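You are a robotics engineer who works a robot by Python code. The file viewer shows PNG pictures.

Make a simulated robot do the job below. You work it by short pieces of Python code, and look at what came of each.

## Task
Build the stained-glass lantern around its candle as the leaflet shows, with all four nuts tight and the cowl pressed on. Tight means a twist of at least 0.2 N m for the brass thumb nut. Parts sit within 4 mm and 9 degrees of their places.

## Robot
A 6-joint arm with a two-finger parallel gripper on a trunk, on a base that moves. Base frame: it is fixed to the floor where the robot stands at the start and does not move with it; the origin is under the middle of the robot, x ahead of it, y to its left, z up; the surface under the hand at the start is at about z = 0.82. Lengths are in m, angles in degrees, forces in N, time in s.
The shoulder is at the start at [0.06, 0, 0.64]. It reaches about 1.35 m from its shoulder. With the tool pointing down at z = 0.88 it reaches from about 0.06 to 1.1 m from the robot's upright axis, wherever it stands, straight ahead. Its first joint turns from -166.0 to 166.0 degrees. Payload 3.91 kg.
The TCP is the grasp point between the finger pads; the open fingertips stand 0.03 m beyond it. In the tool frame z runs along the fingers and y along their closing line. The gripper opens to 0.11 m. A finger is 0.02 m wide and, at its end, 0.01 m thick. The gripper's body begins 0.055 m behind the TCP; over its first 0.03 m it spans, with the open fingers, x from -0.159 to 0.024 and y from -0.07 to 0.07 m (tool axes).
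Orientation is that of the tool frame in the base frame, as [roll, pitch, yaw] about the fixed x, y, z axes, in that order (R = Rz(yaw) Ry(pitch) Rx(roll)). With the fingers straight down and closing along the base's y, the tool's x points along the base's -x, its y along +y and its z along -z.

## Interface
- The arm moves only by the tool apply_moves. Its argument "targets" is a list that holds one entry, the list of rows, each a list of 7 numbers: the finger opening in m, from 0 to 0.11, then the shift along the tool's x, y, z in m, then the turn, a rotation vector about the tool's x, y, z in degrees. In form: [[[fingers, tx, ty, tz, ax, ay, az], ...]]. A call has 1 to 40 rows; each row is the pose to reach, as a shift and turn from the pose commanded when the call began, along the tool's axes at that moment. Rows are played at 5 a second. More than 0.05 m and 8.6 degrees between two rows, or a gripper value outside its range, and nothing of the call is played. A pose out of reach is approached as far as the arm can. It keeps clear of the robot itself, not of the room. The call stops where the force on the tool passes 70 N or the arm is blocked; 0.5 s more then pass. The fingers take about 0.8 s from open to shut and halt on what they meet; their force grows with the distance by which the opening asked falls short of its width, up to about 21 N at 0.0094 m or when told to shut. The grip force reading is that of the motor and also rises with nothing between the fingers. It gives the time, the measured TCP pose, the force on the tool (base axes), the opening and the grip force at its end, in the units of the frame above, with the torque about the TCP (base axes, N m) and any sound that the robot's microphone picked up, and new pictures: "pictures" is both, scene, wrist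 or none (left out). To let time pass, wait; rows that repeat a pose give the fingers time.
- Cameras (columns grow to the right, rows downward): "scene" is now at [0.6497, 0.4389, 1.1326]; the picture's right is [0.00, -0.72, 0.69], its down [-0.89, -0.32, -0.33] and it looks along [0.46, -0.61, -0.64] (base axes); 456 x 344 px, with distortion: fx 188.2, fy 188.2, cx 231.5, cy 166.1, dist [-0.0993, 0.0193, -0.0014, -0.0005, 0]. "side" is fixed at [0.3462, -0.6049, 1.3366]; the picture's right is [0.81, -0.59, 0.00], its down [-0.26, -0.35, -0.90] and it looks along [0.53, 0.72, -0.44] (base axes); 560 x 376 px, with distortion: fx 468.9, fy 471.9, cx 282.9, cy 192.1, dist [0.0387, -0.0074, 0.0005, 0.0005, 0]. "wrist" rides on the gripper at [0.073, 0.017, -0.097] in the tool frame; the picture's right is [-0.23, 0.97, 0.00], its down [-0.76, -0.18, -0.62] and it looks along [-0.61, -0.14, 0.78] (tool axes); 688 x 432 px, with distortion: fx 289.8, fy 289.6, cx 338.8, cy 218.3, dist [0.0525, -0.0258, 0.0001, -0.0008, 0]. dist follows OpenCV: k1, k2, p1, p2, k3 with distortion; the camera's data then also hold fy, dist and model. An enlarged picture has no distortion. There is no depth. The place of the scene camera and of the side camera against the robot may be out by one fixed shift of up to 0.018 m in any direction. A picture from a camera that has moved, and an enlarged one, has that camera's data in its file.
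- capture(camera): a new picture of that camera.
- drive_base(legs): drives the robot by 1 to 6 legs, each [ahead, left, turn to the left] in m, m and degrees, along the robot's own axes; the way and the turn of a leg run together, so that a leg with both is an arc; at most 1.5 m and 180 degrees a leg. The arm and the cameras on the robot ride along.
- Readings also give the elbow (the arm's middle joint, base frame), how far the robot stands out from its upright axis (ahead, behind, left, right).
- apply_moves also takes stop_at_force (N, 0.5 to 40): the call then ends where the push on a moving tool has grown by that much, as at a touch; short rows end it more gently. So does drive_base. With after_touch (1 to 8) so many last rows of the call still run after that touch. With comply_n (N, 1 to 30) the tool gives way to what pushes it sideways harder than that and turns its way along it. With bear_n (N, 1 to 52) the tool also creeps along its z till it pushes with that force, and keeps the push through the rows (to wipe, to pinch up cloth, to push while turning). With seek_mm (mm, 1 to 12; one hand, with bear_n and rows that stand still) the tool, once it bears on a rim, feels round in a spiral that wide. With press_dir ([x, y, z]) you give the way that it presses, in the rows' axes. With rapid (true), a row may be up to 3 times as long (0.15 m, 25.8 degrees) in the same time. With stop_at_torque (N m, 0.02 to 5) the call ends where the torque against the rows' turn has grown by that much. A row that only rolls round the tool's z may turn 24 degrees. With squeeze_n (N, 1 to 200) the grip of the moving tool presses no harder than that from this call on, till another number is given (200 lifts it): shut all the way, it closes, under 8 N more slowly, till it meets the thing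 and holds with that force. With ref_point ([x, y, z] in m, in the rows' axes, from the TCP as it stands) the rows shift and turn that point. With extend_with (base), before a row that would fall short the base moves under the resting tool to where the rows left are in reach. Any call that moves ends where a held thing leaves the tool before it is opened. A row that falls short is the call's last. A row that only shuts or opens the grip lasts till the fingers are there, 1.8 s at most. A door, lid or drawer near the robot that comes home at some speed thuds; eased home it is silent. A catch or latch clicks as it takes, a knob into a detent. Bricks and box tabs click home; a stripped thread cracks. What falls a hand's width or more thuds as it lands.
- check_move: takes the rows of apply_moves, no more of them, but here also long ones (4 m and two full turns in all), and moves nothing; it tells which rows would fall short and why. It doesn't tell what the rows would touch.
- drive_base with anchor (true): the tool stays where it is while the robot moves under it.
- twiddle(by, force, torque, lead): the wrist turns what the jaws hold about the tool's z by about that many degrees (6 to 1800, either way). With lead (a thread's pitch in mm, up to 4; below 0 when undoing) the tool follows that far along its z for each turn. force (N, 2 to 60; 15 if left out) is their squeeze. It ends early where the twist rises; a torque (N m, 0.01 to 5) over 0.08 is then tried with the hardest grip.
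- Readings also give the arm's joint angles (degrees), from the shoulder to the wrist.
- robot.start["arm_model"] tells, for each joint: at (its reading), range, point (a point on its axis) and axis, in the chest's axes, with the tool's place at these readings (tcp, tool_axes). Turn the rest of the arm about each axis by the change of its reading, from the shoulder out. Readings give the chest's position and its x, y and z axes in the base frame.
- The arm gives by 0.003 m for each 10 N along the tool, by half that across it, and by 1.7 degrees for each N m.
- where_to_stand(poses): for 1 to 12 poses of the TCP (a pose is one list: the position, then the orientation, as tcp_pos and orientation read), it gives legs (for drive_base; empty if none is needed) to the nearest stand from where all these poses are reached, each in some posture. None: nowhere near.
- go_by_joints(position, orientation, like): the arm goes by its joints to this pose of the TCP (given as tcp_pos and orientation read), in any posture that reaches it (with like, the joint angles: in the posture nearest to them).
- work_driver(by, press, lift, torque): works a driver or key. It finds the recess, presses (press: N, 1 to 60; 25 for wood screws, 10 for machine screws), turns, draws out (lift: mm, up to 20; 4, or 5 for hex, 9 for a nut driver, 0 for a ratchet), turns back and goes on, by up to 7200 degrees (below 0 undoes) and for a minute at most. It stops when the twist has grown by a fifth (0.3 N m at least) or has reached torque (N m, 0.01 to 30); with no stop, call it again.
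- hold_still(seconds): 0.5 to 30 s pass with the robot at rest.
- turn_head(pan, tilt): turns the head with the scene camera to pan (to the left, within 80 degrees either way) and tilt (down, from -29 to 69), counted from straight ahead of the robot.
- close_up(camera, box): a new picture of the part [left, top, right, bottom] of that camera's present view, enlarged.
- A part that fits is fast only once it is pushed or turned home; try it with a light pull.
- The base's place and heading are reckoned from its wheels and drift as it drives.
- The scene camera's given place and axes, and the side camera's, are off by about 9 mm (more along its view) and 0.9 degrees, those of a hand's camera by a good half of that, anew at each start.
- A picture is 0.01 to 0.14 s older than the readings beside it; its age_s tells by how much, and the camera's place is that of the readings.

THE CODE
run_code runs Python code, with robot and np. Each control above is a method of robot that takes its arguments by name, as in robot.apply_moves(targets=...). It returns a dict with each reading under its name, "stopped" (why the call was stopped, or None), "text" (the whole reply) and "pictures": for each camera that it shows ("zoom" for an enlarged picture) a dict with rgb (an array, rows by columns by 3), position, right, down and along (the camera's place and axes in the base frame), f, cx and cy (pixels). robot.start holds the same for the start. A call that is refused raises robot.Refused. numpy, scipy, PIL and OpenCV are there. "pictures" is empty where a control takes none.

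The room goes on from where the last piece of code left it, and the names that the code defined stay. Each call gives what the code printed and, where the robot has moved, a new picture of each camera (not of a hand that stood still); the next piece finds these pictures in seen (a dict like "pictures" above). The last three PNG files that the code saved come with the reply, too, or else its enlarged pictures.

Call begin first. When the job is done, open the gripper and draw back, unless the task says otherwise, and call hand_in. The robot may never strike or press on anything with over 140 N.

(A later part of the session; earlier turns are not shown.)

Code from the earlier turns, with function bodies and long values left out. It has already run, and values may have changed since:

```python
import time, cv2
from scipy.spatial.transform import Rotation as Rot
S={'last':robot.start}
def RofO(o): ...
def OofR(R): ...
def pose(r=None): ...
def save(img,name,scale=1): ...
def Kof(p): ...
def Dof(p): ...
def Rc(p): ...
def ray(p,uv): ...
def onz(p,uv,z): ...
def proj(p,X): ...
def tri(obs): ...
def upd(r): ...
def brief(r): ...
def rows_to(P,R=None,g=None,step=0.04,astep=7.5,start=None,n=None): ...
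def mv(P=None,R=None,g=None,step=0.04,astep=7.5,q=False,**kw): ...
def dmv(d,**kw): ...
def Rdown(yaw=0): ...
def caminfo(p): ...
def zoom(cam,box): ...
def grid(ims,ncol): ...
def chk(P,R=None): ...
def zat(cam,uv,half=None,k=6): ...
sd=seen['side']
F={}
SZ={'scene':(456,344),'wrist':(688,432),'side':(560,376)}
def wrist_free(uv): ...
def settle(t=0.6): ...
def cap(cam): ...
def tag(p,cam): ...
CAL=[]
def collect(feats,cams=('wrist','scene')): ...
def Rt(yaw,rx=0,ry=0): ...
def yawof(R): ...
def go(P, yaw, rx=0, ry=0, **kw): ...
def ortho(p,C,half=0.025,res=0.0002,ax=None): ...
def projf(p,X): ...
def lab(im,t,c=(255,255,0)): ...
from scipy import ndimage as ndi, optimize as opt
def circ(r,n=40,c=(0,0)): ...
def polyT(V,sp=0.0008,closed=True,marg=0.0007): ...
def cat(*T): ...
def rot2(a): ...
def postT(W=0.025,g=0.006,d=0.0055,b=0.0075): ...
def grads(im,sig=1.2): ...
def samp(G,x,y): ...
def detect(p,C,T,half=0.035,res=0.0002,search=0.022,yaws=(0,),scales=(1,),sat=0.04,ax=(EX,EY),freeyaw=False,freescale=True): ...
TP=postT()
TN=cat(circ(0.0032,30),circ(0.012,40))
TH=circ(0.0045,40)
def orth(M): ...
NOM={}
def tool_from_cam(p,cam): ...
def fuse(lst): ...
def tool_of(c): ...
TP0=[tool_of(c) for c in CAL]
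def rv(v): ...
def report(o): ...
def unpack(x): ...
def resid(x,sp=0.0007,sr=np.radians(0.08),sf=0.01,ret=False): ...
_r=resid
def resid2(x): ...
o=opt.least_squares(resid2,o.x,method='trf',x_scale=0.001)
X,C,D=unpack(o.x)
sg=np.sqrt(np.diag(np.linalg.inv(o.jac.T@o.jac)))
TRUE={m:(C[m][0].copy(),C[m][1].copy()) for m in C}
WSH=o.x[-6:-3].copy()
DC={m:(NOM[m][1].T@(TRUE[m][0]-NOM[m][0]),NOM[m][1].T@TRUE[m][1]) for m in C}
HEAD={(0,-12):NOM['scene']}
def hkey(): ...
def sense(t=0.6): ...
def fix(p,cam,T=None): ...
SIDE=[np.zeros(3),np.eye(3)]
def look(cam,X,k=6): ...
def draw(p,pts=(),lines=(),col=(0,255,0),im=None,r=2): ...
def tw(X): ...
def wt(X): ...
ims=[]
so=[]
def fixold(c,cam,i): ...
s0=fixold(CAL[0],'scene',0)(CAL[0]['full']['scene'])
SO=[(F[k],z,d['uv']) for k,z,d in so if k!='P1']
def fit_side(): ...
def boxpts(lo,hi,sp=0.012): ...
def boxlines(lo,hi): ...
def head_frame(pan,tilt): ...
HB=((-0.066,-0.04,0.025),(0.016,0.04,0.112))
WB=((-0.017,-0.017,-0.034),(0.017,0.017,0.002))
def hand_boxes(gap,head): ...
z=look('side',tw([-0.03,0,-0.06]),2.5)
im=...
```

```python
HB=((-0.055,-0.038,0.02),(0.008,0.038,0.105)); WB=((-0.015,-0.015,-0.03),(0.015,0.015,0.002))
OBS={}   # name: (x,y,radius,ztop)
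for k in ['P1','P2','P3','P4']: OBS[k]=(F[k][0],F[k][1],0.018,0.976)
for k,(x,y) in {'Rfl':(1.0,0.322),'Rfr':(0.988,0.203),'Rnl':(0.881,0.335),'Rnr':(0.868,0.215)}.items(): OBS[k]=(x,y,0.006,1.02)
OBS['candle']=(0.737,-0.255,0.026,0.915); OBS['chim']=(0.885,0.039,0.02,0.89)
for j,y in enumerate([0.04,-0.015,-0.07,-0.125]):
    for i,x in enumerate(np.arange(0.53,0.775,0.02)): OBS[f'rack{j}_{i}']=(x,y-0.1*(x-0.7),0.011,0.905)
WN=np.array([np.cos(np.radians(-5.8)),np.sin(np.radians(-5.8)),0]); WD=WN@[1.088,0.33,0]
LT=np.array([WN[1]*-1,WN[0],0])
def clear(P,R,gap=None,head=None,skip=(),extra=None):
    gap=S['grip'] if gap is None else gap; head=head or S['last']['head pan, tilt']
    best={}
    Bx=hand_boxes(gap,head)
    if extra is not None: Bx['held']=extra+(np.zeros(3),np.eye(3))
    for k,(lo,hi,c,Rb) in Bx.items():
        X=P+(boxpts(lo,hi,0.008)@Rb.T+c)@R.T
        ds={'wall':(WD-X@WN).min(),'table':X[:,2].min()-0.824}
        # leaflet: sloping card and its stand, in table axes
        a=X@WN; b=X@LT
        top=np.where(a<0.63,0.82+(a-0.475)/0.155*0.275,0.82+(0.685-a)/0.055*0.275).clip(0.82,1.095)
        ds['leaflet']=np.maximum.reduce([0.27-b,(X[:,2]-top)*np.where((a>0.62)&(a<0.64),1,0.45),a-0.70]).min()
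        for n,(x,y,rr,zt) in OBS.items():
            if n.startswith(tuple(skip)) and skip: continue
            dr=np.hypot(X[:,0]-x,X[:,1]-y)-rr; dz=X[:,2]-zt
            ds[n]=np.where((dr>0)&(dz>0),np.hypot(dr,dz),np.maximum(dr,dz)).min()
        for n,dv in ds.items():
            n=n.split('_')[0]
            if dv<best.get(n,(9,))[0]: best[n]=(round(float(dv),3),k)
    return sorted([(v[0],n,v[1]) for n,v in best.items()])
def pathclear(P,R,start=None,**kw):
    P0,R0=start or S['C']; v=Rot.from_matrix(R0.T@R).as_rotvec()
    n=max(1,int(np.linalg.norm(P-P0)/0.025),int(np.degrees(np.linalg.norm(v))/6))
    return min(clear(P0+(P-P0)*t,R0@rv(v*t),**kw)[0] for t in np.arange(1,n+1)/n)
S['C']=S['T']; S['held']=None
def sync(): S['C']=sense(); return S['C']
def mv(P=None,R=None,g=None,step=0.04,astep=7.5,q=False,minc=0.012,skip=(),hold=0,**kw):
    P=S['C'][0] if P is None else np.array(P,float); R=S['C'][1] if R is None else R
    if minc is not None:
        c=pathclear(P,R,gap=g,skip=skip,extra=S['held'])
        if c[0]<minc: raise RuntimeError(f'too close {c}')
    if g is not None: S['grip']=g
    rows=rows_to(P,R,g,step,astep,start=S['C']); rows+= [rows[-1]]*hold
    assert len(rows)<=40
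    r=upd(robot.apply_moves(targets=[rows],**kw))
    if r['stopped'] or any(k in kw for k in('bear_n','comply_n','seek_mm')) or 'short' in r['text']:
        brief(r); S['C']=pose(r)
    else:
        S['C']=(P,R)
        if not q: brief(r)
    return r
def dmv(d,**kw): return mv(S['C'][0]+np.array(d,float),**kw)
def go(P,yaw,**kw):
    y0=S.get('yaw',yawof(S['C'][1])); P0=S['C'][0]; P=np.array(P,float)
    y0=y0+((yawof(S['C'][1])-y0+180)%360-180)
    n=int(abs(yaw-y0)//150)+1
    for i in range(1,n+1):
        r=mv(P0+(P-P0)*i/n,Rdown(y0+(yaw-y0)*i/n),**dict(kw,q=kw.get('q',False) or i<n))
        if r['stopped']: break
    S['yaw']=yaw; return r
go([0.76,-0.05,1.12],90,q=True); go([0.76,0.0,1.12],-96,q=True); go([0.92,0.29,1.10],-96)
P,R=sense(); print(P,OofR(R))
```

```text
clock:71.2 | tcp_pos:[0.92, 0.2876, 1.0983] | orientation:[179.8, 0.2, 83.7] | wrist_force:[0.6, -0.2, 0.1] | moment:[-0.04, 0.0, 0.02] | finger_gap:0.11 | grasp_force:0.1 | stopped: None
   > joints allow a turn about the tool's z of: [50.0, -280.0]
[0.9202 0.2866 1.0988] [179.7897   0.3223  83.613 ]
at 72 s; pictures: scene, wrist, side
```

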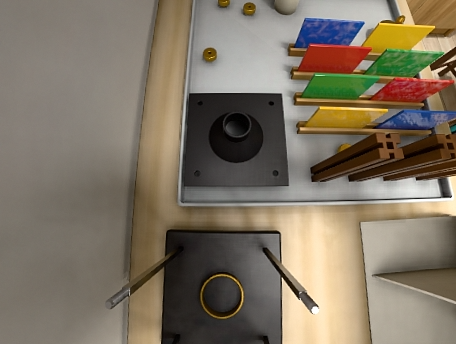

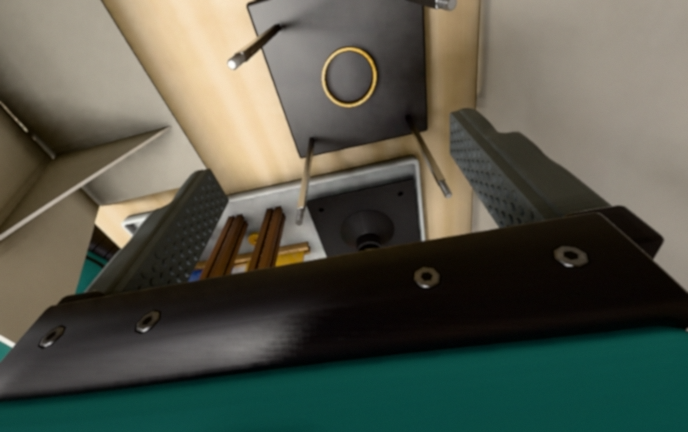

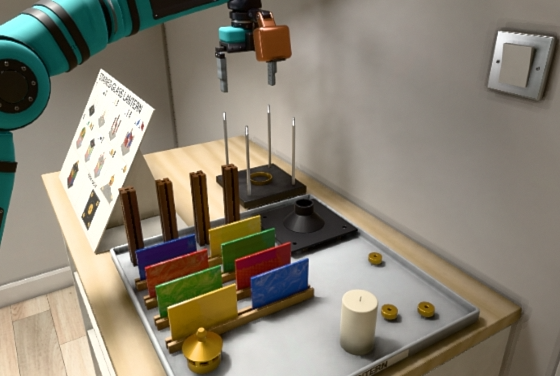

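```python
w=S['w'];s=S['s'];sdf=fix(sd,'side')
G={}
G['nr']=tri([(w,(300,221)),(s,(315,310)),(sdf,(247,127))])[0]
G['fr']=tri([(w,(449,195)),(s,(108,305)),(sdf,(294,118))])[0]
G['nl']=tri([(w,(231,66)),(sdf,(225,113))])[0]
G['fl']=G['fr']+G['nl']-G['nr']
G['ring']=tri([(w,(350,77)),(s,(222,296))])[0]
for k in G: print(k,G[k])
LV=[]
def visible(cam,X):
    full={'wrist':S['w'],'scene':S['s']}[cam]
    dd=X-full['position']
    if dd@full['along']/np.linalg.norm(dd)<0.55: return False
    uv=projf(full,X);W,H=SZ[cam]
    return (8<uv[0]<W-8 and 8<uv[1]<H-8) and (cam!='wrist' or wrist_free(uv))
def lantern_views(keys=None):
    for k in keys or G:
        for cam in('wrist','scene'):
            if visible(cam,G[k]): LV.append((k,look(cam,G[k],6 if k!='ring' else 3)))
lantern_views()
for k in G: LV.append((k,look('side',G[k])))
go([0.93,0.36,1.14],-96,q=True); print(sense()[0]); lantern_views()
go([0.90,0.22,1.13],-96,q=True); print(sense()[0]); lantern_views()
def crop(z,X,n=110,im=None):
    u=np.round(projf(z,X)).astype(int); im=z['rgb'] if im is None else im
    return np.pad(im,((n,n),(n,n),(0,0)))[max(u[1],0):max(u[1],0)+2*n,max(u[0],0):max(u[0],0)+2*n]
save(grid([lab(crop(z,G[k],im=draw(z,[G[k]])),f"{i} {k} {z['cam']}") for i,(k,z) in enumerate(LV)],6),'a.png')
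```

```text
nr [0.8647 0.2136 1.007 ]
fr [0.984  0.1988 1.0082]
nl [0.8781 0.3311 1.0076]
fl [0.9974 0.3163 1.0088]
ring [0.9319 0.2661 0.8485]
[0.9307 0.3583 1.1392]
[0.899  0.2176 1.1289]
at 76 s; pictures: scene, wrist, side, a.png
```

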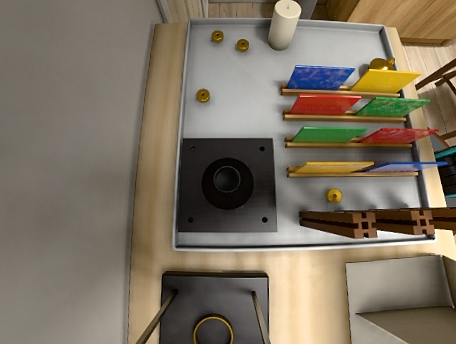

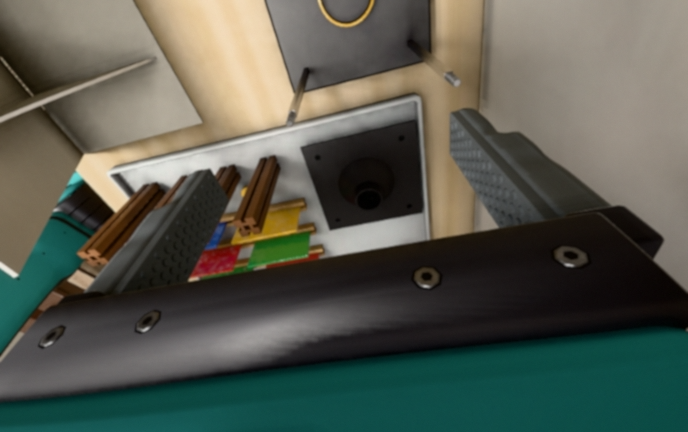

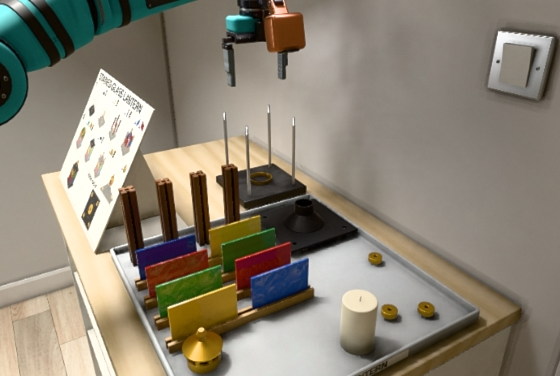

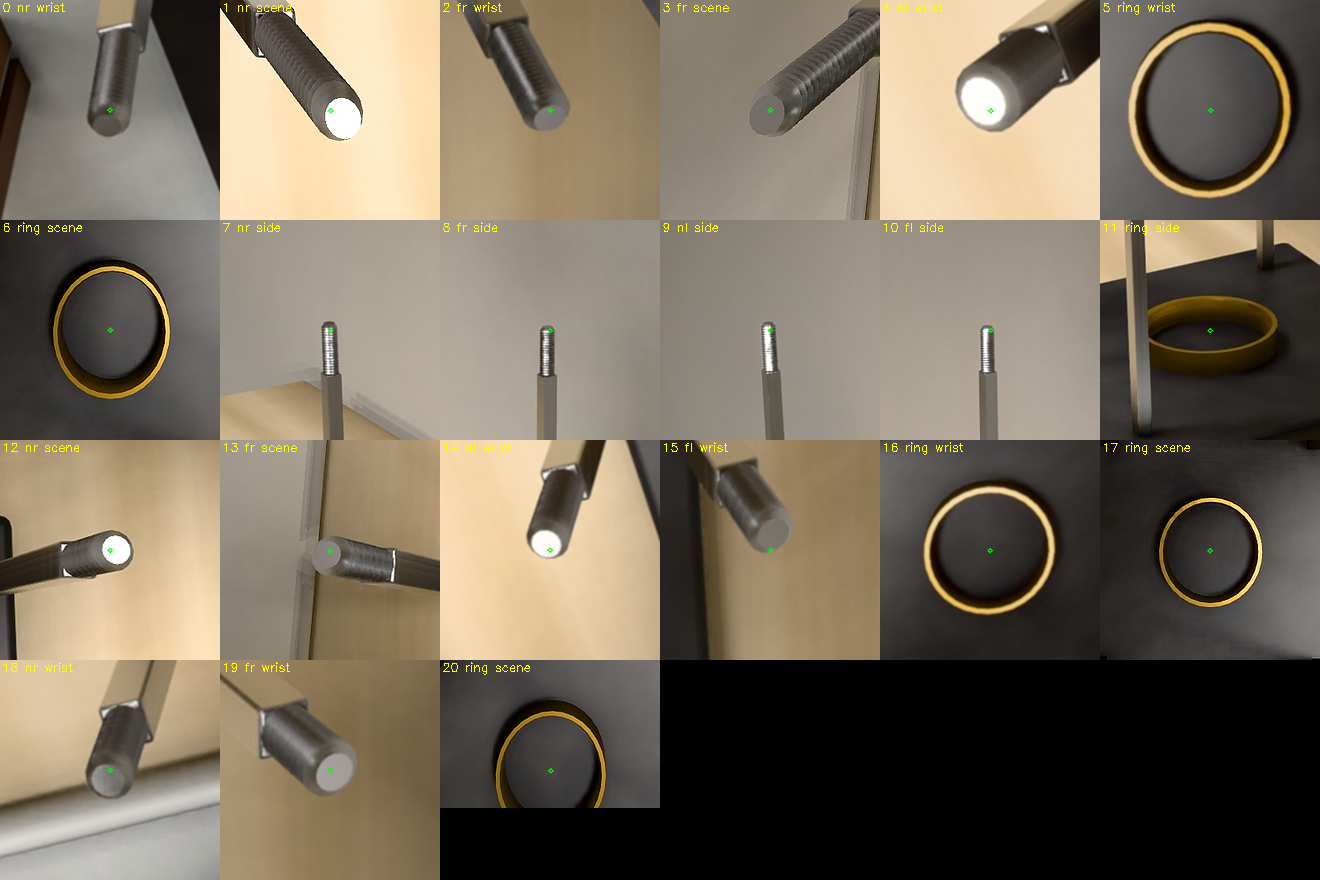

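```python
offs={0:(-2,12),1:(13,8),2:(-1,8),3:(-3,6),4:(-6,-9),7:(-1,-7),8:(-3,-3),9:(-2,-7),10:(-3,-3),12:(6,-1),13:(-4,5),14:(-4,-7),15:(2,-17),18:(-2,9),19:(5,2)}
RO=[(LV[i][0],LV[i][1],np.round(projf(LV[i][1],G[LV[i][0]]))+np.array(o_)) for i,o_ in offs.items()]
SG={'nr':(-1,-1),'fr':(1,-1),'nl':(-1,1),'fl':(1,1)}
def tips(x): return {k:np.r_[x[:2]+rot2(x[3])@np.array(sg_)*x[4]/2,x[2]] for k,sg_ in SG.items()}
def rs(x):
    T=tips(x); return np.concatenate([(projf(z,T[k])-uv)*((T[k]-z['position'])@z['along'])/z['f']*1000*(0.5 if z['cam']=='side' else 1) for k,z,uv in RO])
o=opt.least_squares(rs,[0.931,0.265,1.009,-6,0.12]); print(o.x,o.fun.round(2))
LAN=o.x.copy(); G.update(tips(LAN)); print(G)
for k in SG: OBS['R'+k]=(G[k][0],G[k][1],0.0045,G[k][2])
TR=cat(circ(0.0238,60),circ(0.026,60))
ro=[]
for i,(k,z) in enumerate(LV):
    if k=='ring' and i not in(11,20):
        d=detect(z,G['ring'],TR,half=0.035,search=0.004,scales=(0.97,1,1.03)); ro.append((z,d['uv'])); print(d['X'],d['scale'],d['score'])
ro.append((LV[11][1],np.round(projf(LV[11][1],G['ring']))+np.array([2,-5])))
print(tri(ro))
ims=[ortho(LV[19][1],G['fr']-[0,0,0.02],0.008,0.00005),ortho(LV[18][1],G['nr']-[0,0,0.02],0.008,0.00005),ortho(LV[5][1],np.r_[LAN[:2],0.85],0.032,0.0002),ortho(LV[17][1],np.r_[LAN[:2],0.85],0.032,0.0002)]
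save(grid(ims,4),'a.png')
e1=np.array([0.79,-0.61,0]);e1/=np.linalg.norm(e1)
z=look('side',G['fr']-[0,0,0.09],3.5)
im=ortho(z,G['fr']-[0,0,0.09],(0.1,0.11),0.00025,ax=(e1,np.array([0,0,-1.])))
for zz in np.arange(0.82,1.021,0.01):
    y=int(round((G['fr'][2]-0.09+0.11-zz)/0.00025)); cv2.line(im,(430,y),(450,y),(255,0,0)); cv2.putText(im,f'{zz:.2f}',(452,y+4),0,0.4,(255,0,0))
save(im,'b.png')
```

```text
[ 0.9312  0.2659  1.0094 -6.7807  0.1201] [-0.08  0.09 -0.18  0.21  0.19 -0.56 -0.25  0.29 -0.31 -0.46  0.22  0.18  0.33  0.01  0.21  0.21  0.26  0.02 -0.   -0.36  0.27 -0.5   0.03  0.27
  0.06  0.3  -0.1   0.08 -0.49 -0.13]
{'nr': array([0.8645, 0.2133, 1.0094]), 'fr': array([0.9837, 0.1992, 1.0094]), 'nl': array([0.8786, 0.3326, 1.0094]), 'fl': array([0.9979, 0.3184, 1.0094]), 'ring': array([0.9319, 0.2661, 0.8485])}
[0.9329 0.2662 0.8485] 1.0407731129243287 0.5935828685760498
[0.9316 0.263  0.8485] 1.0080933513041588 0.5398542284965515
[0.9325 0.2678 0.8485] 1.0194415893987399 0.5961810946464539
[0.9336 0.2656 0.8485] 1.0555675559238114 0.48664459586143494
(array([0.9328, 0.2659, 0.8485]), [array([0.2, 1.1]), array([-1.8,  6.7]), array([1.9, 3.8]), array([1.5, 0.3]), array([-0.1,  4.8])])
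at 76 s; pictures: a.png, b.png
```

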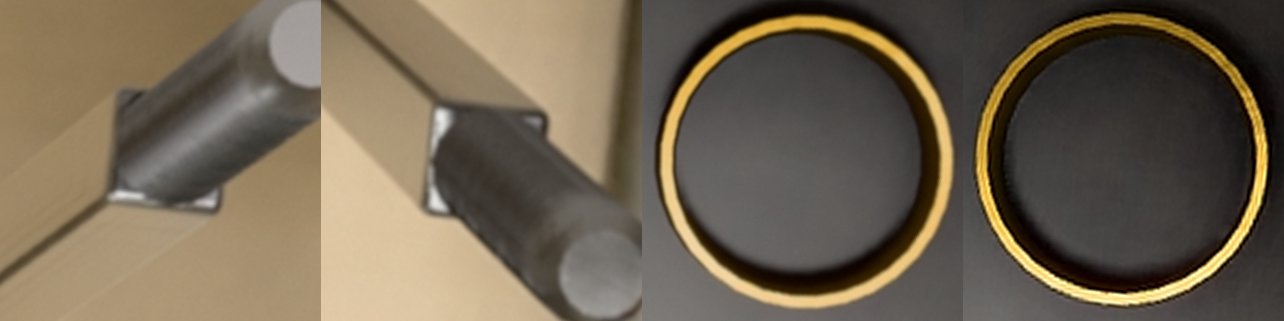

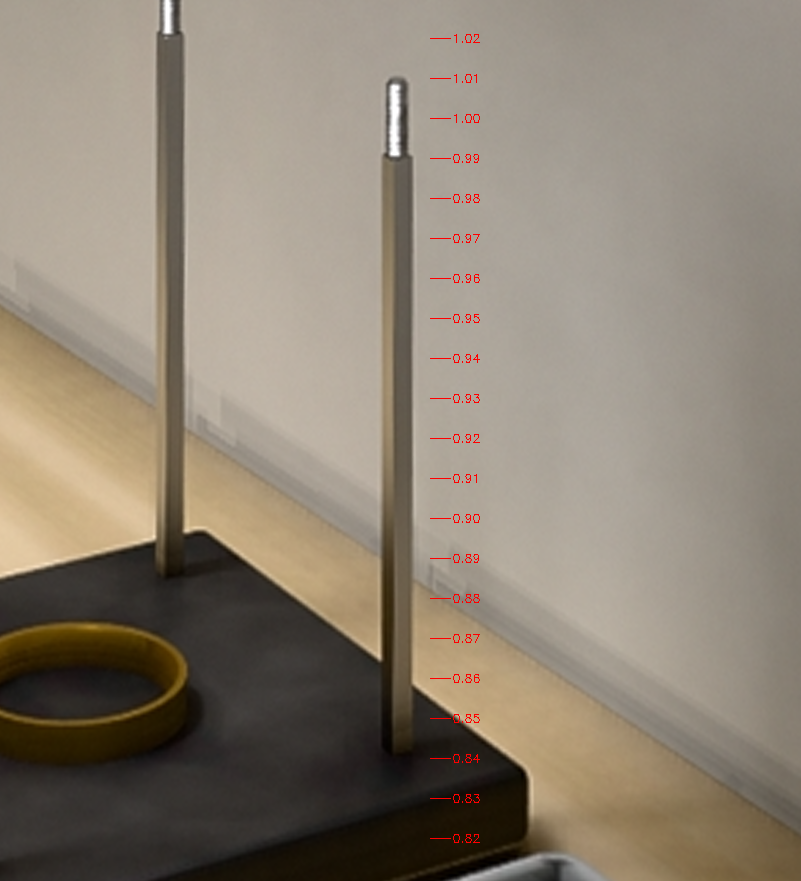

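```python
LY=LAN[3]; LC=LAN[:2].copy()
go([0.80,0.0,1.12],-96.8,q=True); go([0.74,-0.20,1.04],-96.8,q=True); print(sense()[0])
Cc=np.array([0.737,-0.255,0.905])
zw=look('wrist',Cc,3);zs=look('scene',Cc-[0,0,0.02],2);zd=look('side',Cc-[0,0,0.04],4)
save(grid([zw['rgb'],zs['rgb'],zd['rgb']],2),'a.png')
```

```text
[ 0.7392 -0.2028  1.0376]
at 80 s; pictures: scene, wrist, side, a.png
```

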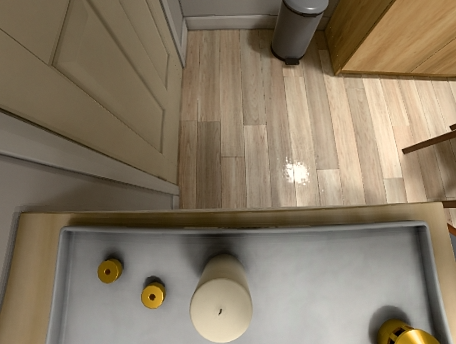

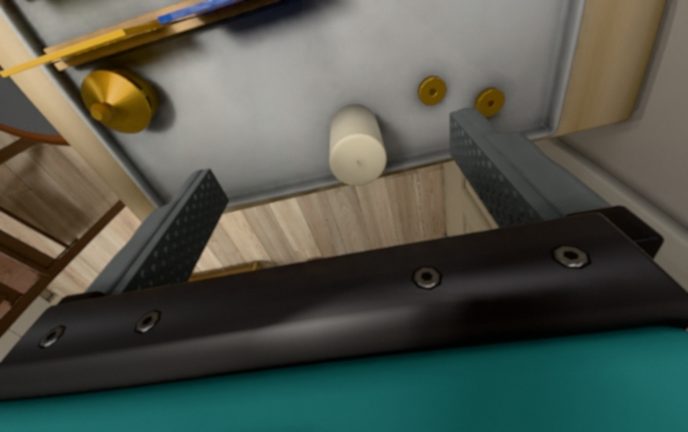

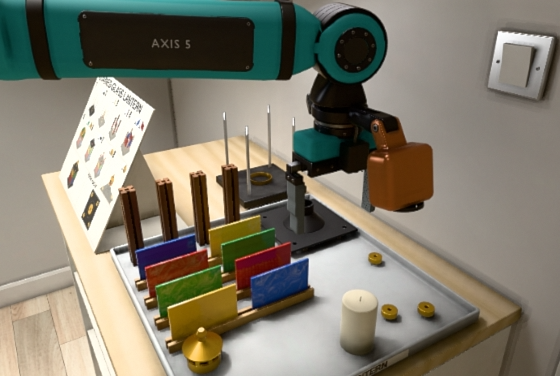

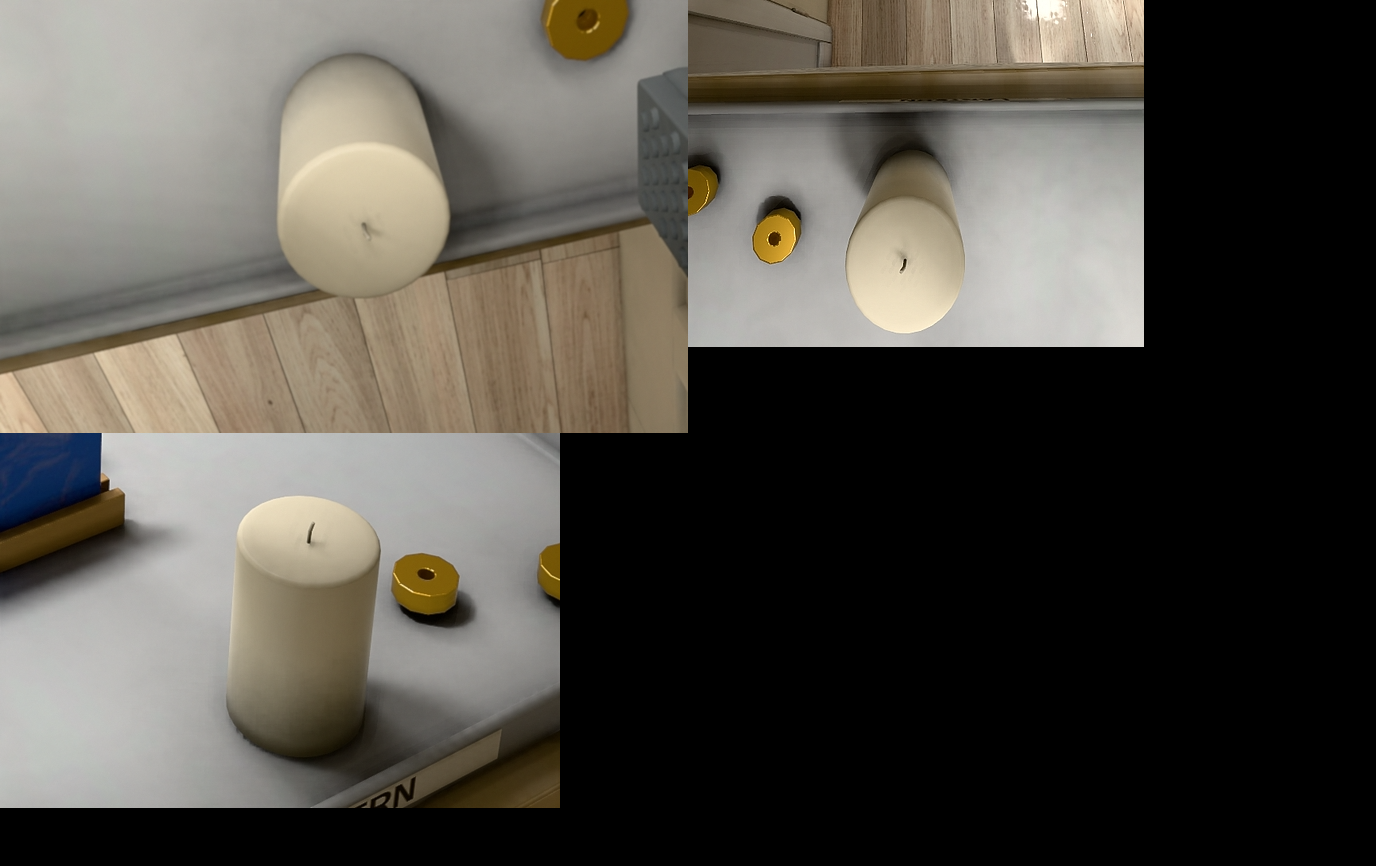

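```python
Cc,e=tri([(zw,(364,224)),(zs,(214,259)),(zd,(309,109))]);print(Cc,e)
def ring3(c,r,n=48,R=np.eye(3)): a=np.linspace(0,2*np.pi,n); return np.array(c)+np.c_[r*np.cos(a),r*np.sin(a),0*a]@R.T
L=[ring3(Cc,0.025),ring3(np.r_[Cc[:2],0.8245],0.025)]
save(grid([draw(z,lines=L) for z in(zw,zs,zd)],3),'a.png')
def vispos():
    sense(); z=look('wrist',F['N3']); d=detect(z,F['N3'],TN,half=0.02,search=0.004,scales=(1.02,))
    return S['T'][0]-(d['X']-F['N3'])
c0=S['C'][0].copy()
print('start',(vispos()-c0)*1000,(S['T'][0]-c0)*1000)
for d in [(0,1,0),(0,1,0),(0,1,0),(0,1,0),(0,-1,0),(0,-1,0),(0,-2,0),(2,0,0),(2,0,0),(-2,0,0),(-2,0,0),(0,0,-10),(0,0,10)]:
    dmv(np.array(d)/1000,q=True); v=vispos()
    print(d,'cmd',((S['C'][0]-c0)*1000).round(1),'vis',((v-c0)*1000).round(2),'read',((S['T'][0]-c0)*1000).round(1),np.degrees(Rot.from_matrix(S['T'][1]@S['C'][1].T).as_rotvec()).round(2))
```

```text
[ 0.7419 -0.2614  0.9024] [array([ 2.1, -0.1]), array([1.2, 0.1]), array([-0.4,  0. ])]
start [-0.5435 -3.0657 -2.3228] [-0.7141 -2.6658 -2.3228]
(0, 1, 0) cmd [0. 1. 0.] vis [-0.17 -2.07 -2.05] read [-0.7 -1.4 -2.1] [ 0.06 -0.17 -0.01]
(0, 1, 0) cmd [0. 2. 0.] vis [-0.1  -1.73 -0.95] read [-1.  -1.7 -1. ] [ 0.06 -0.17 -0.01]
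(0, 1, 0) cmd [0. 3. 0.] vis [-0.77 -0.65 -1.72] read [-1.4 -0.9 -1.7] [ 0.05 -0.18  0.01]
(0, 1, 0) cmd [0. 4. 0.] vis [-0.67  0.65 -0.94] read [-0.7  0.6 -0.9] [ 0.05 -0.22 -0.02]
(0, -1, 0) cmd [0. 3. 0.] vis [-0.56 -0.31 -1.41] read [-1.7 -0.3 -1.4] [ 0.06 -0.21 -0.02]
(0, -1, 0) cmd [0. 2. 0.] vis [-0.54 -1.18 -0.65] read [-0.9 -0.9 -0.7] [ 0.07 -0.2  -0.01]
(0, -2, 0) cmd [0. 0. 0.] vis [-0.35 -3.2  -1.57] read [-0.6 -3.3 -1.6] [ 0.07 -0.17 -0.02]
(2, 0, 0) cmd [2. 0. 0.] vis [ 1.52 -3.13 -1.44] read [ 0.6 -2.4 -1.4] [ 0.05 -0.16  0.02]
(2, 0, 0) cmd [4. 0. 0.] vis [ 3.45 -3.02 -0.38] read [ 2.8 -3.  -0.4] [ 0.05 -0.19 -0.01]
(-2, 0, 0) cmd [2. 0. 0.] vis [ 1.6  -1.43 -0.14] read [ 1.  -1.2 -0.1] [ 0.04 -0.2  -0.01]
(-2, 0, 0) cmd [0. 0. 0.] vis [ 0.05 -1.77 -0.39] read [-0.5 -1.5 -0.4] [ 0.03 -0.17  0.01]
(0, 0, -10) cmd [  0.   0. -10.] vis [ -0.57  -1.72 -11.13] read [ -1.5  -0.9 -11.1] [ 0.05 -0.21 -0.01]
(0, 0, 10) cmd [0. 0. 0.] vis [-0.61 -2.29 -1.24] read [-1.  -2.3 -1.2] [ 0.04 -0.2  -0.02]
at 97 s; pictures: scene, wrist, side
```

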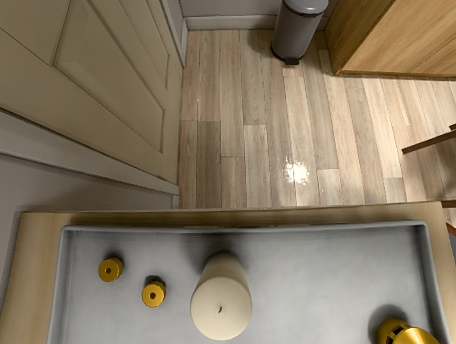

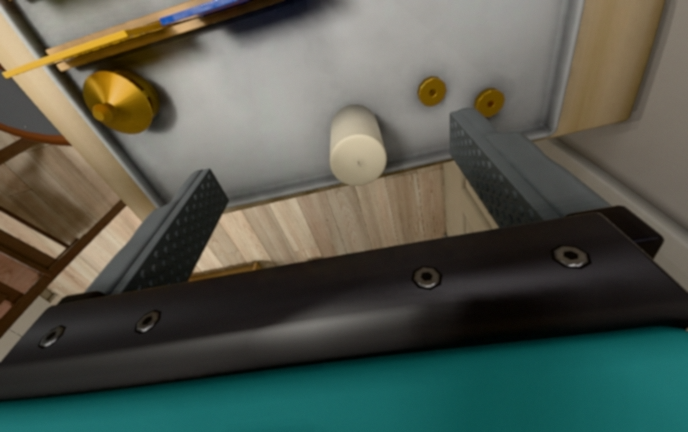

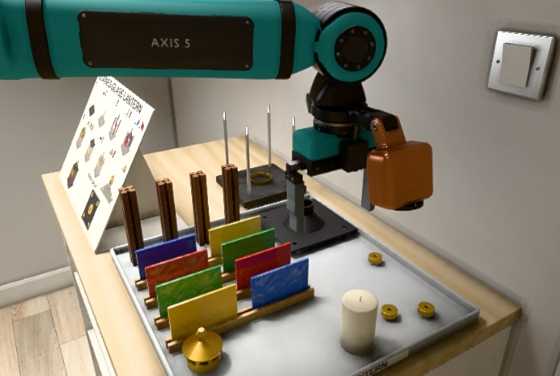

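View /workdir/runs/start0/a.png

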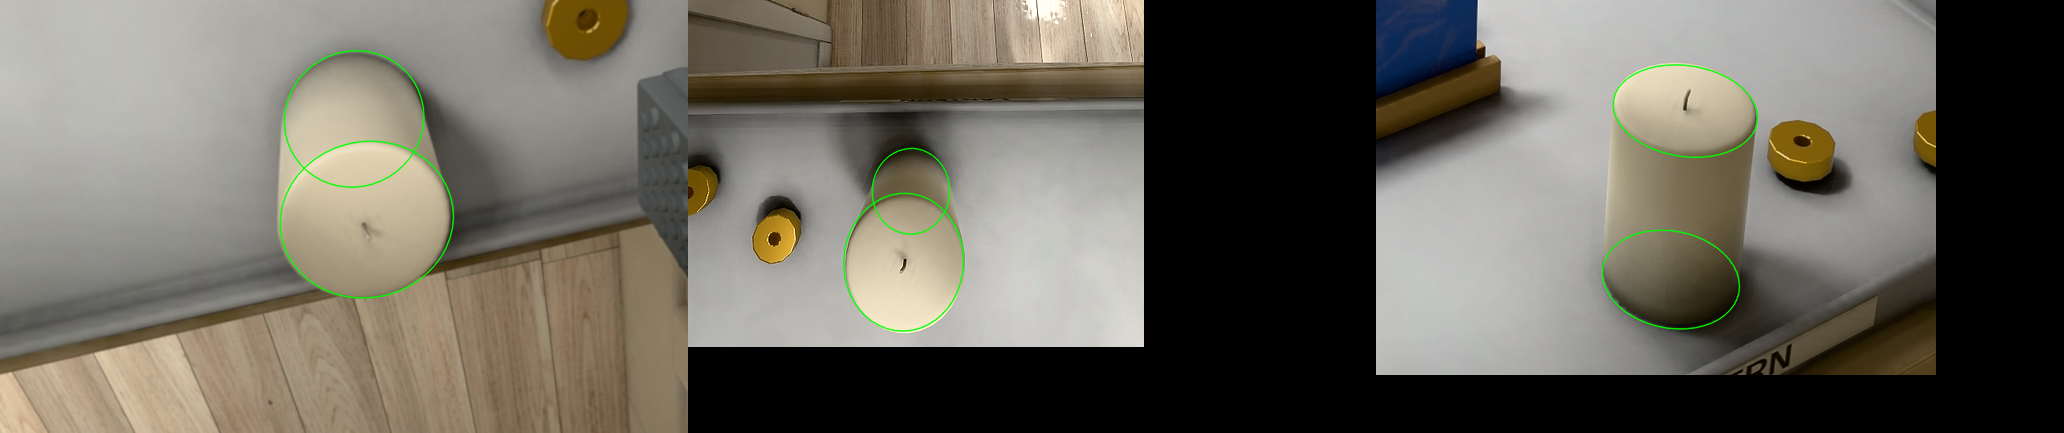

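```python
def exact(P,R=None,tol=0.0007,rtol=0.15,n=3,**kw):
    P=np.array(P,float); R=S['C'][1] if R is None else R
    for i in range(n):
        T=sense(); e=P-T[0]; er=np.degrees(np.linalg.norm(Rot.from_matrix(R@T[1].T).as_rotvec()))
        S['C']=T
        if np.abs(e).max()<tol and er<rtol: break
        r=mv(P,R,q=True,**kw)
        if r['stopped']: return r
    else: sense()
    print('at',S['T'][0],'err mm',((S['T'][0]-P)*1000).round(1),'deg',np.degrees(Rot.from_matrix(S['T'][1]@R.T).as_rotvec()).round(2))
Rw=Rdown(-90+LY)
mv([Cc[0],Cc[1],0.96],Rw,g=0.075,q=True)
exact([Cc[0],Cc[1],0.96],Rw)
r=mv([Cc[0],Cc[1],0.91],Rw,skip=('candle',),minc=0.005,stop_at_force=5)
sense()
```

```text
at [ 0.7431 -0.2614  0.9594] err mm [ 1.2  0.1 -0.6] deg [ 0.23 -0.05 -0.02]
clock:105.0 | tcp_pos:[0.7429, -0.2612, 0.9097] | orientation:[180.0, -0.2, 83.2] | wrist_force:[-0.3, 0.4, 0.6] | moment:[0.0, -0.06, 0.02] | finger_gap:0.0751 | grasp_force:0.0 | stopped: None
   > joints allow a turn about the tool's z of: [100.0, -240.0]
at 106 s; pictures: scene, wrist, side
```

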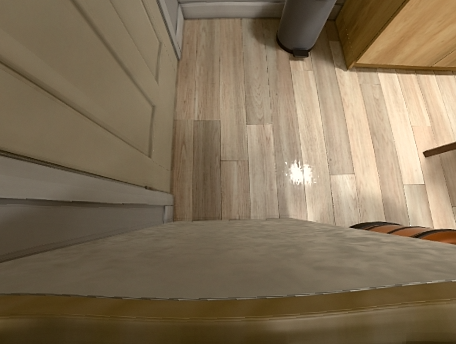

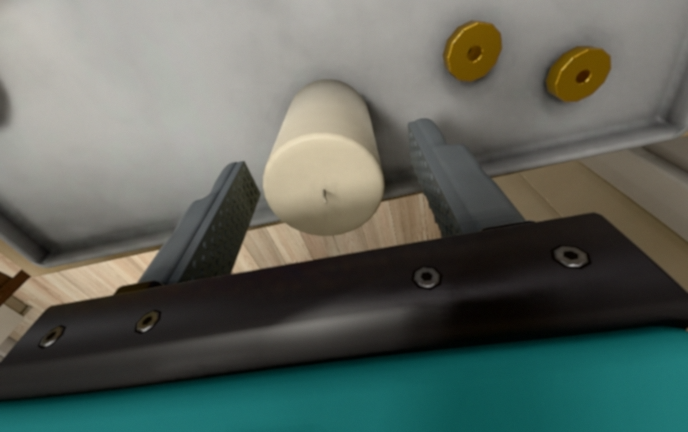

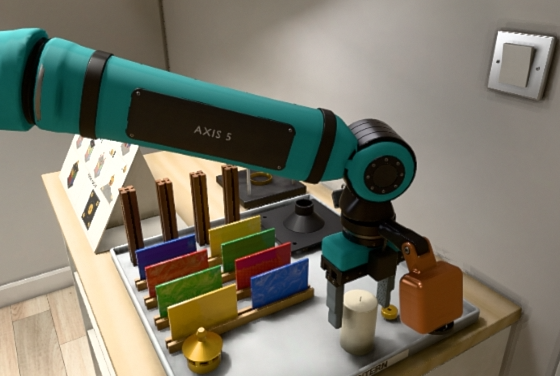

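```python
def grip(g,n=1,**kw):
    S['grip']=g; r=upd(robot.apply_moves(targets=[[[g,0,0,0,0,0,0]]*n],**kw)); brief(r); return r
grip(0.056); grip(0.0,2)
del OBS['candle']
S['held']=((-0.025,-0.025,0.0),(0.025,0.025,0.086))
dmv([0,0,0.03],minc=None,step=0.015); dmv([0,0,0.19],minc=0.005)
sense(1.0); print(S['last'].get('mean force'))
r=upd(robot.turn_head(pan=0,tilt=10))
def learn_head(n=4):
    ts=[];Rs=[]
    c,Rh=head_frame(*S['last']['head pan, tilt'])
    t=c+Rh@np.array([-0.025,0,0.1208]); c0,R0=head_frame(0,-12); t0=c0+R0@np.array([-0.025,0,0.1208])
    HEAD[hkey()]=(t+(NOM['scene'][0]-t0),Rh@R0.T@NOM['scene'][1])
    T=sense(); raw=S['s']['raw']; print('head check',(wt(raw[0])-HEAD[hkey()][0])*1000,np.degrees(Rot.from_matrix((T[1]@HEAD[hkey()][1]).T@orth(raw[1])).as_rotvec()),(NOM['scene'][0]-t0)*1000)
learn_head()
zw=look('wrist',tw([0,0,0.03]),2.2); zs=look('scene',tw([-0.01,0,0.08]),1.6); zd=look('side',tw([0,0,0.04]),4)
L=[tw(ring3([0,0,0.0065],0.025)),tw(ring3([0,0,0.0855],0.025))]
save(grid([draw(z,lines=L) for z in(zw,zs,zd)],3),'a.png')
```

```text
clock:106.1 | tcp_pos:[0.7429, -0.261, 0.9092] | orientation:[-179.9, -0.3, 83.2] | wrist_force:[-0.3, 0.8, 1.0] | moment:[0.01, 0.02, 0.0] | finger_gap:0.0561 | grasp_force:0.0 | stopped: None
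   > mean force: [-0.2, -0.05, -0.09]
   > joints allow a turn about the tool's z of: [100.0, -240.0]
clock:107.0 | tcp_pos:[0.7429, -0.2613, 0.9094] | orientation:[-179.8, -0.1, 83.2] | wrist_force:[0.0, 0.2, -0.3] | moment:[-0.01, -0.02, 0.01] | finger_gap:0.0493 | grasp_force:21.4 | stopped: None
   > mean force: [-0.2, -0.02, 0.26]
   > joints allow a turn about the tool's z of: [100.0, -240.0]
clock:108.0 | tcp_pos:[0.7425, -0.2617, 0.9393] | orientation:[-179.8, -0.2, 83.2] | wrist_force:[0.1, 0.5, -0.9] | moment:[-0.03, 0.0, 0.01] | finger_gap:0.0493 | grasp_force:21.0 | stopped: None
   > joints allow a turn about the tool's z of: [100.0, -240.0]
clock:109.6 | tcp_pos:[0.7416, -0.2598, 1.1325] | orientation:[-179.7, -0.2, 83.2] | wrist_force:[0.4, 0.0, -0.9] | moment:[0.02, 0.01, 0.0] | finger_gap:0.0493 | grasp_force:20.7 | stopped: None
   > joints allow a turn about the tool's z of: [100.0, -240.0]
[0.03, -0.19, -1.15]
head check [ 0.0835 -0.1933 -0.2328] [ 0.0169 -0.0017 -0.0214] [0.4584 0.1397 0.9113]
at 112 s; pictures: scene, wrist, side
```

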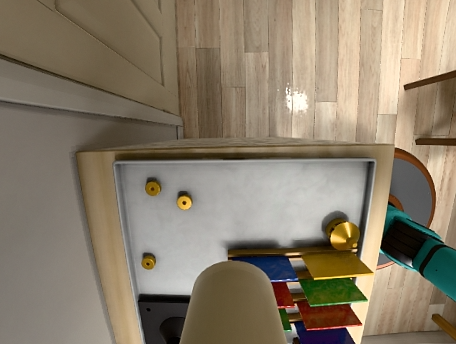

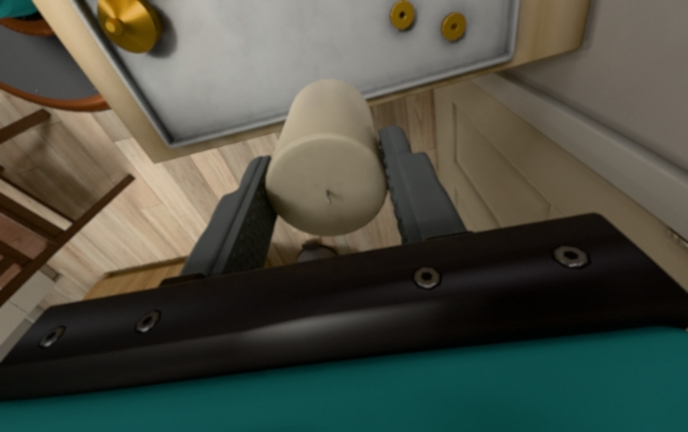

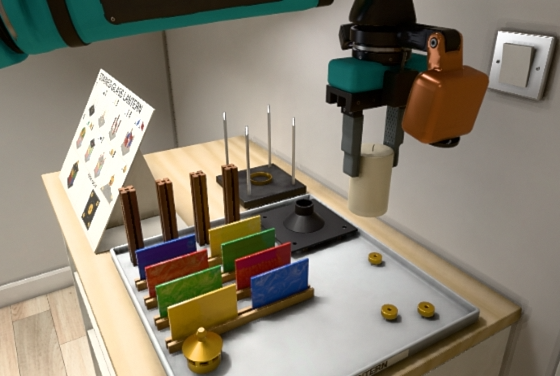

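```python
def row(ims,h=None):
    h=h or max(i.shape[0] for i in ims)
    im=np.hstack([np.pad(i,((0,h-i.shape[0]),(0,2),(0,0))) for i in ims])
    if im.shape[1]>1600: im=cv2.resize(im,None,fx=1600/im.shape[1],fy=1600/im.shape[1],interpolation=cv2.INTER_AREA)
    return im
save(row([draw(z,lines=L) for z in(zw,zs,zd)]),'a.png')
```

```text
at 112 s; pictures: a.png
```

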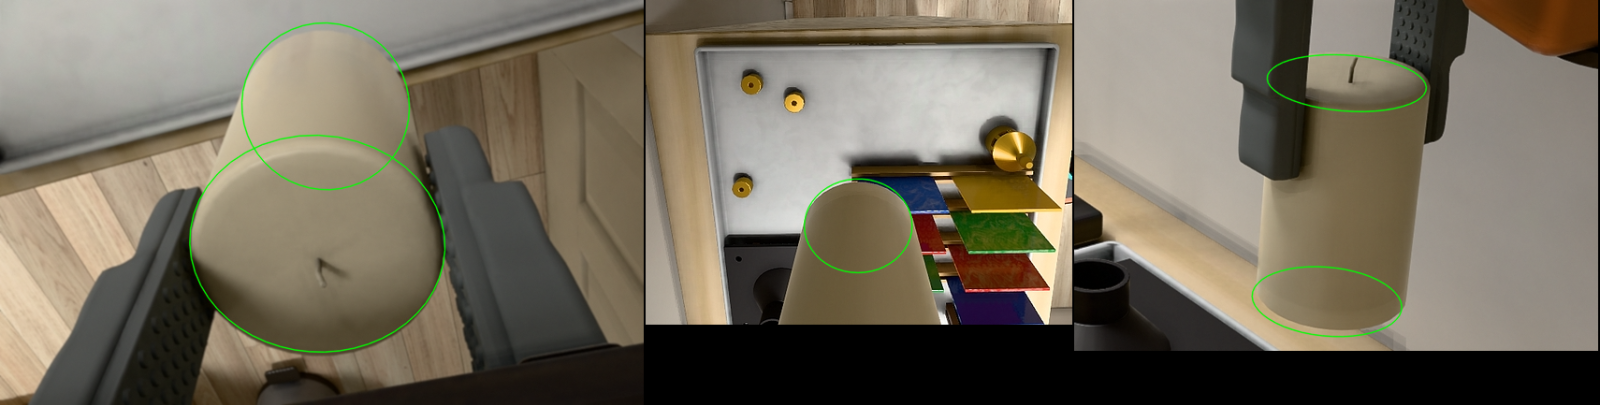

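```python
S['held']=((-0.025,-0.025,0.0),(0.025,0.025,0.085))
upd(robot.turn_head(pan=0,tilt=-12))
mv([0.85,0.05,1.14],Rw,q=True); mv([LC[0],LC[1],1.13],Rw,q=True)
exact([LC[0],LC[1],1.13],Rw,tol=0.001,n=2)
print(clear(np.r_[LC,0.925],Rw,gap=0.066)[:5])
r=mv([LC[0],LC[1],0.945],Rw,stop_at_force=5,minc=0.008)
sense()
print(S['T'][0],OofR(S['T'][1]))
zw=look('wrist',np.r_[LC,0.86],3); zd=look('side',np.r_[LC,0.87],6)
L=[tw(ring3([0,0,0.084],0.025))]; L2=[ring3(np.r_[LC,0.851],0.027),ring3(np.r_[LC,0.851],0.0295)]
save(row([draw(z,lines=L2,col=(255,0,0),im=draw(z,lines=L)) for z in(zw,zd)]),'a.png')
```

```text
clock:116.1 | tcp_pos:[0.8396, 0.0152, 1.1375] | orientation:[-179.7, 0.4, 83.2] | wrist_force:[0.3, -0.4, -0.7] | moment:[-0.05, 0.03, 0.01] | finger_gap:0.0493 | grasp_force:20.6 | stopped: stopped in row 9: the arm was blocked; the commanded pose is now the measured one
   > joints allow a turn about the tool's z of: [80.0, -260.0]
   > the forearm leant on something, up to 18 N
   > stops so far: 1
   > stopped in row 9: the arm was blocked; the commanded pose is now the measured one
at [0.9305 0.2651 1.131 ] err mm [-0.6 -0.8  1. ] deg [ 0.37 -0.41 -0.1 ]
[(0.024, 'Rfl', 'body2'), (0.024, 'Rfr', 'body2'), (0.024, 'Rnl', 'body2'), (0.024, 'Rnr', 'body2'), (0.071, 'table', 'f1')]
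clock:130.0 | tcp_pos:[0.9301, 0.2646, 0.9456] | orientation:[179.6, -0.5, 83.1] | wrist_force:[-0.5, -0.1, -1.6] | moment:[-0.01, -0.01, 0.0] | finger_gap:0.0493 | grasp_force:20.8 | stopped: None
   > joints allow a turn about the tool's z of: [60.0, -280.0]
   > stops so far: 1
[0.9302 0.2648 0.946 ] [179.625   -0.4052  83.113 ]
at 131 s; pictures: scene, wrist, side, a.png
```

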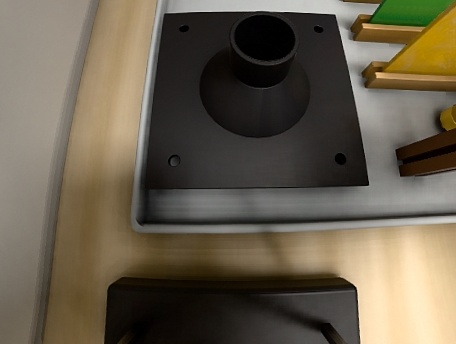

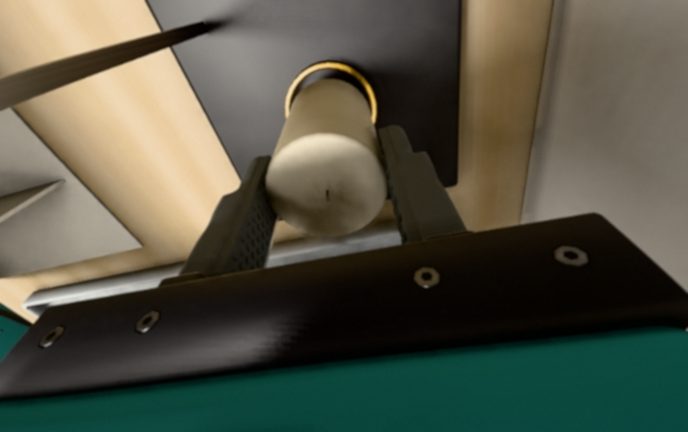

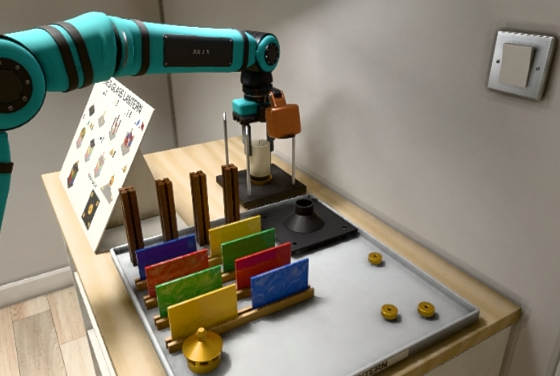

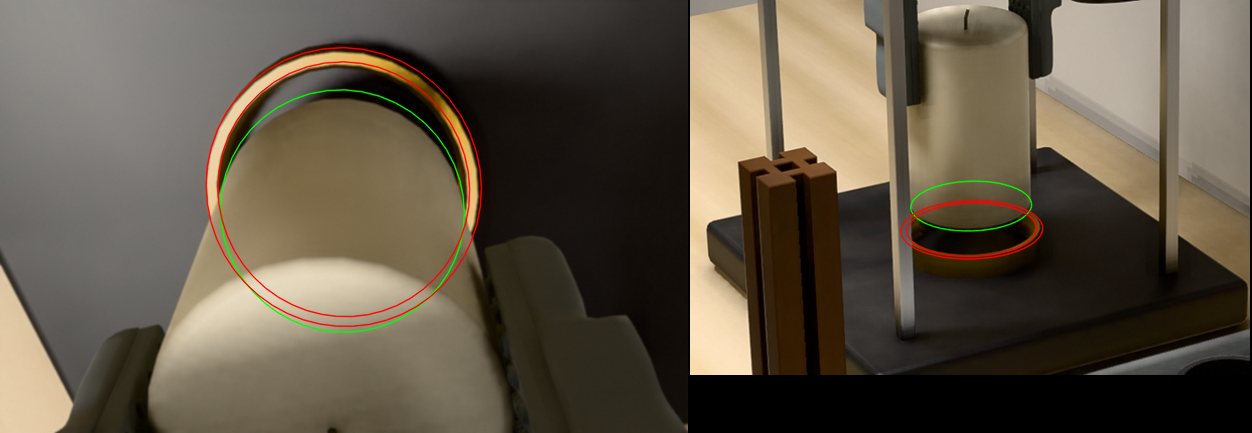

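```python
b=tw([-0.001,0,0.084]); print(b)
S['C']=S['T']
d=np.r_[LC,0]-np.r_[b[:2],0]; print(d)
dmv(d,minc=0.008,q=True); sense(); print(tw([-0.001,0,0.084]))
r=dmv([0,0,-0.024],step=0.002,minc=0.008,stop_at_force=3)
sense(); print(S['T'][0],tw([0,0,0.084]),S['last'].get('mean force'))
zw=look('wrist',np.r_[LC,0.86],3); zd=look('side',np.r_[LC,0.87],6)
save(row([zw['rgb'],zd['rgb']]),'a.png')
```

```text
[0.9307 0.2644 0.862 ]
[0.0005 0.0015 0.    ]
[0.9324 0.2665 0.8612]
clock:134.3 | tcp_pos:[0.9321, 0.2652, 0.9318] | orientation:[179.7, -0.4, 83.0] | wrist_force:[-0.2, -0.3, -1.6] | moment:[0.04, 0.0, 0.0] | finger_gap:0.0493 | grasp_force:20.8 | stopped: stopped in row 10: the force on the tool changed by as much as was asked; the commanded pose now lies on the row's line, as far along as the tool got
   > joints allow a turn about the tool's z of: [60.0, -280.0]
   > stops so far: 1
   > stopped in row 10: the force on the tool changed by as much as was asked; the commanded pose now lies on the row's line, as far along as the tool got
[0.9323 0.2654 0.932 ] [0.9329 0.266  0.848 ] [-0.07, -0.07, -1.3]
at 135 s; pictures: scene, wrist, side, a.png
```

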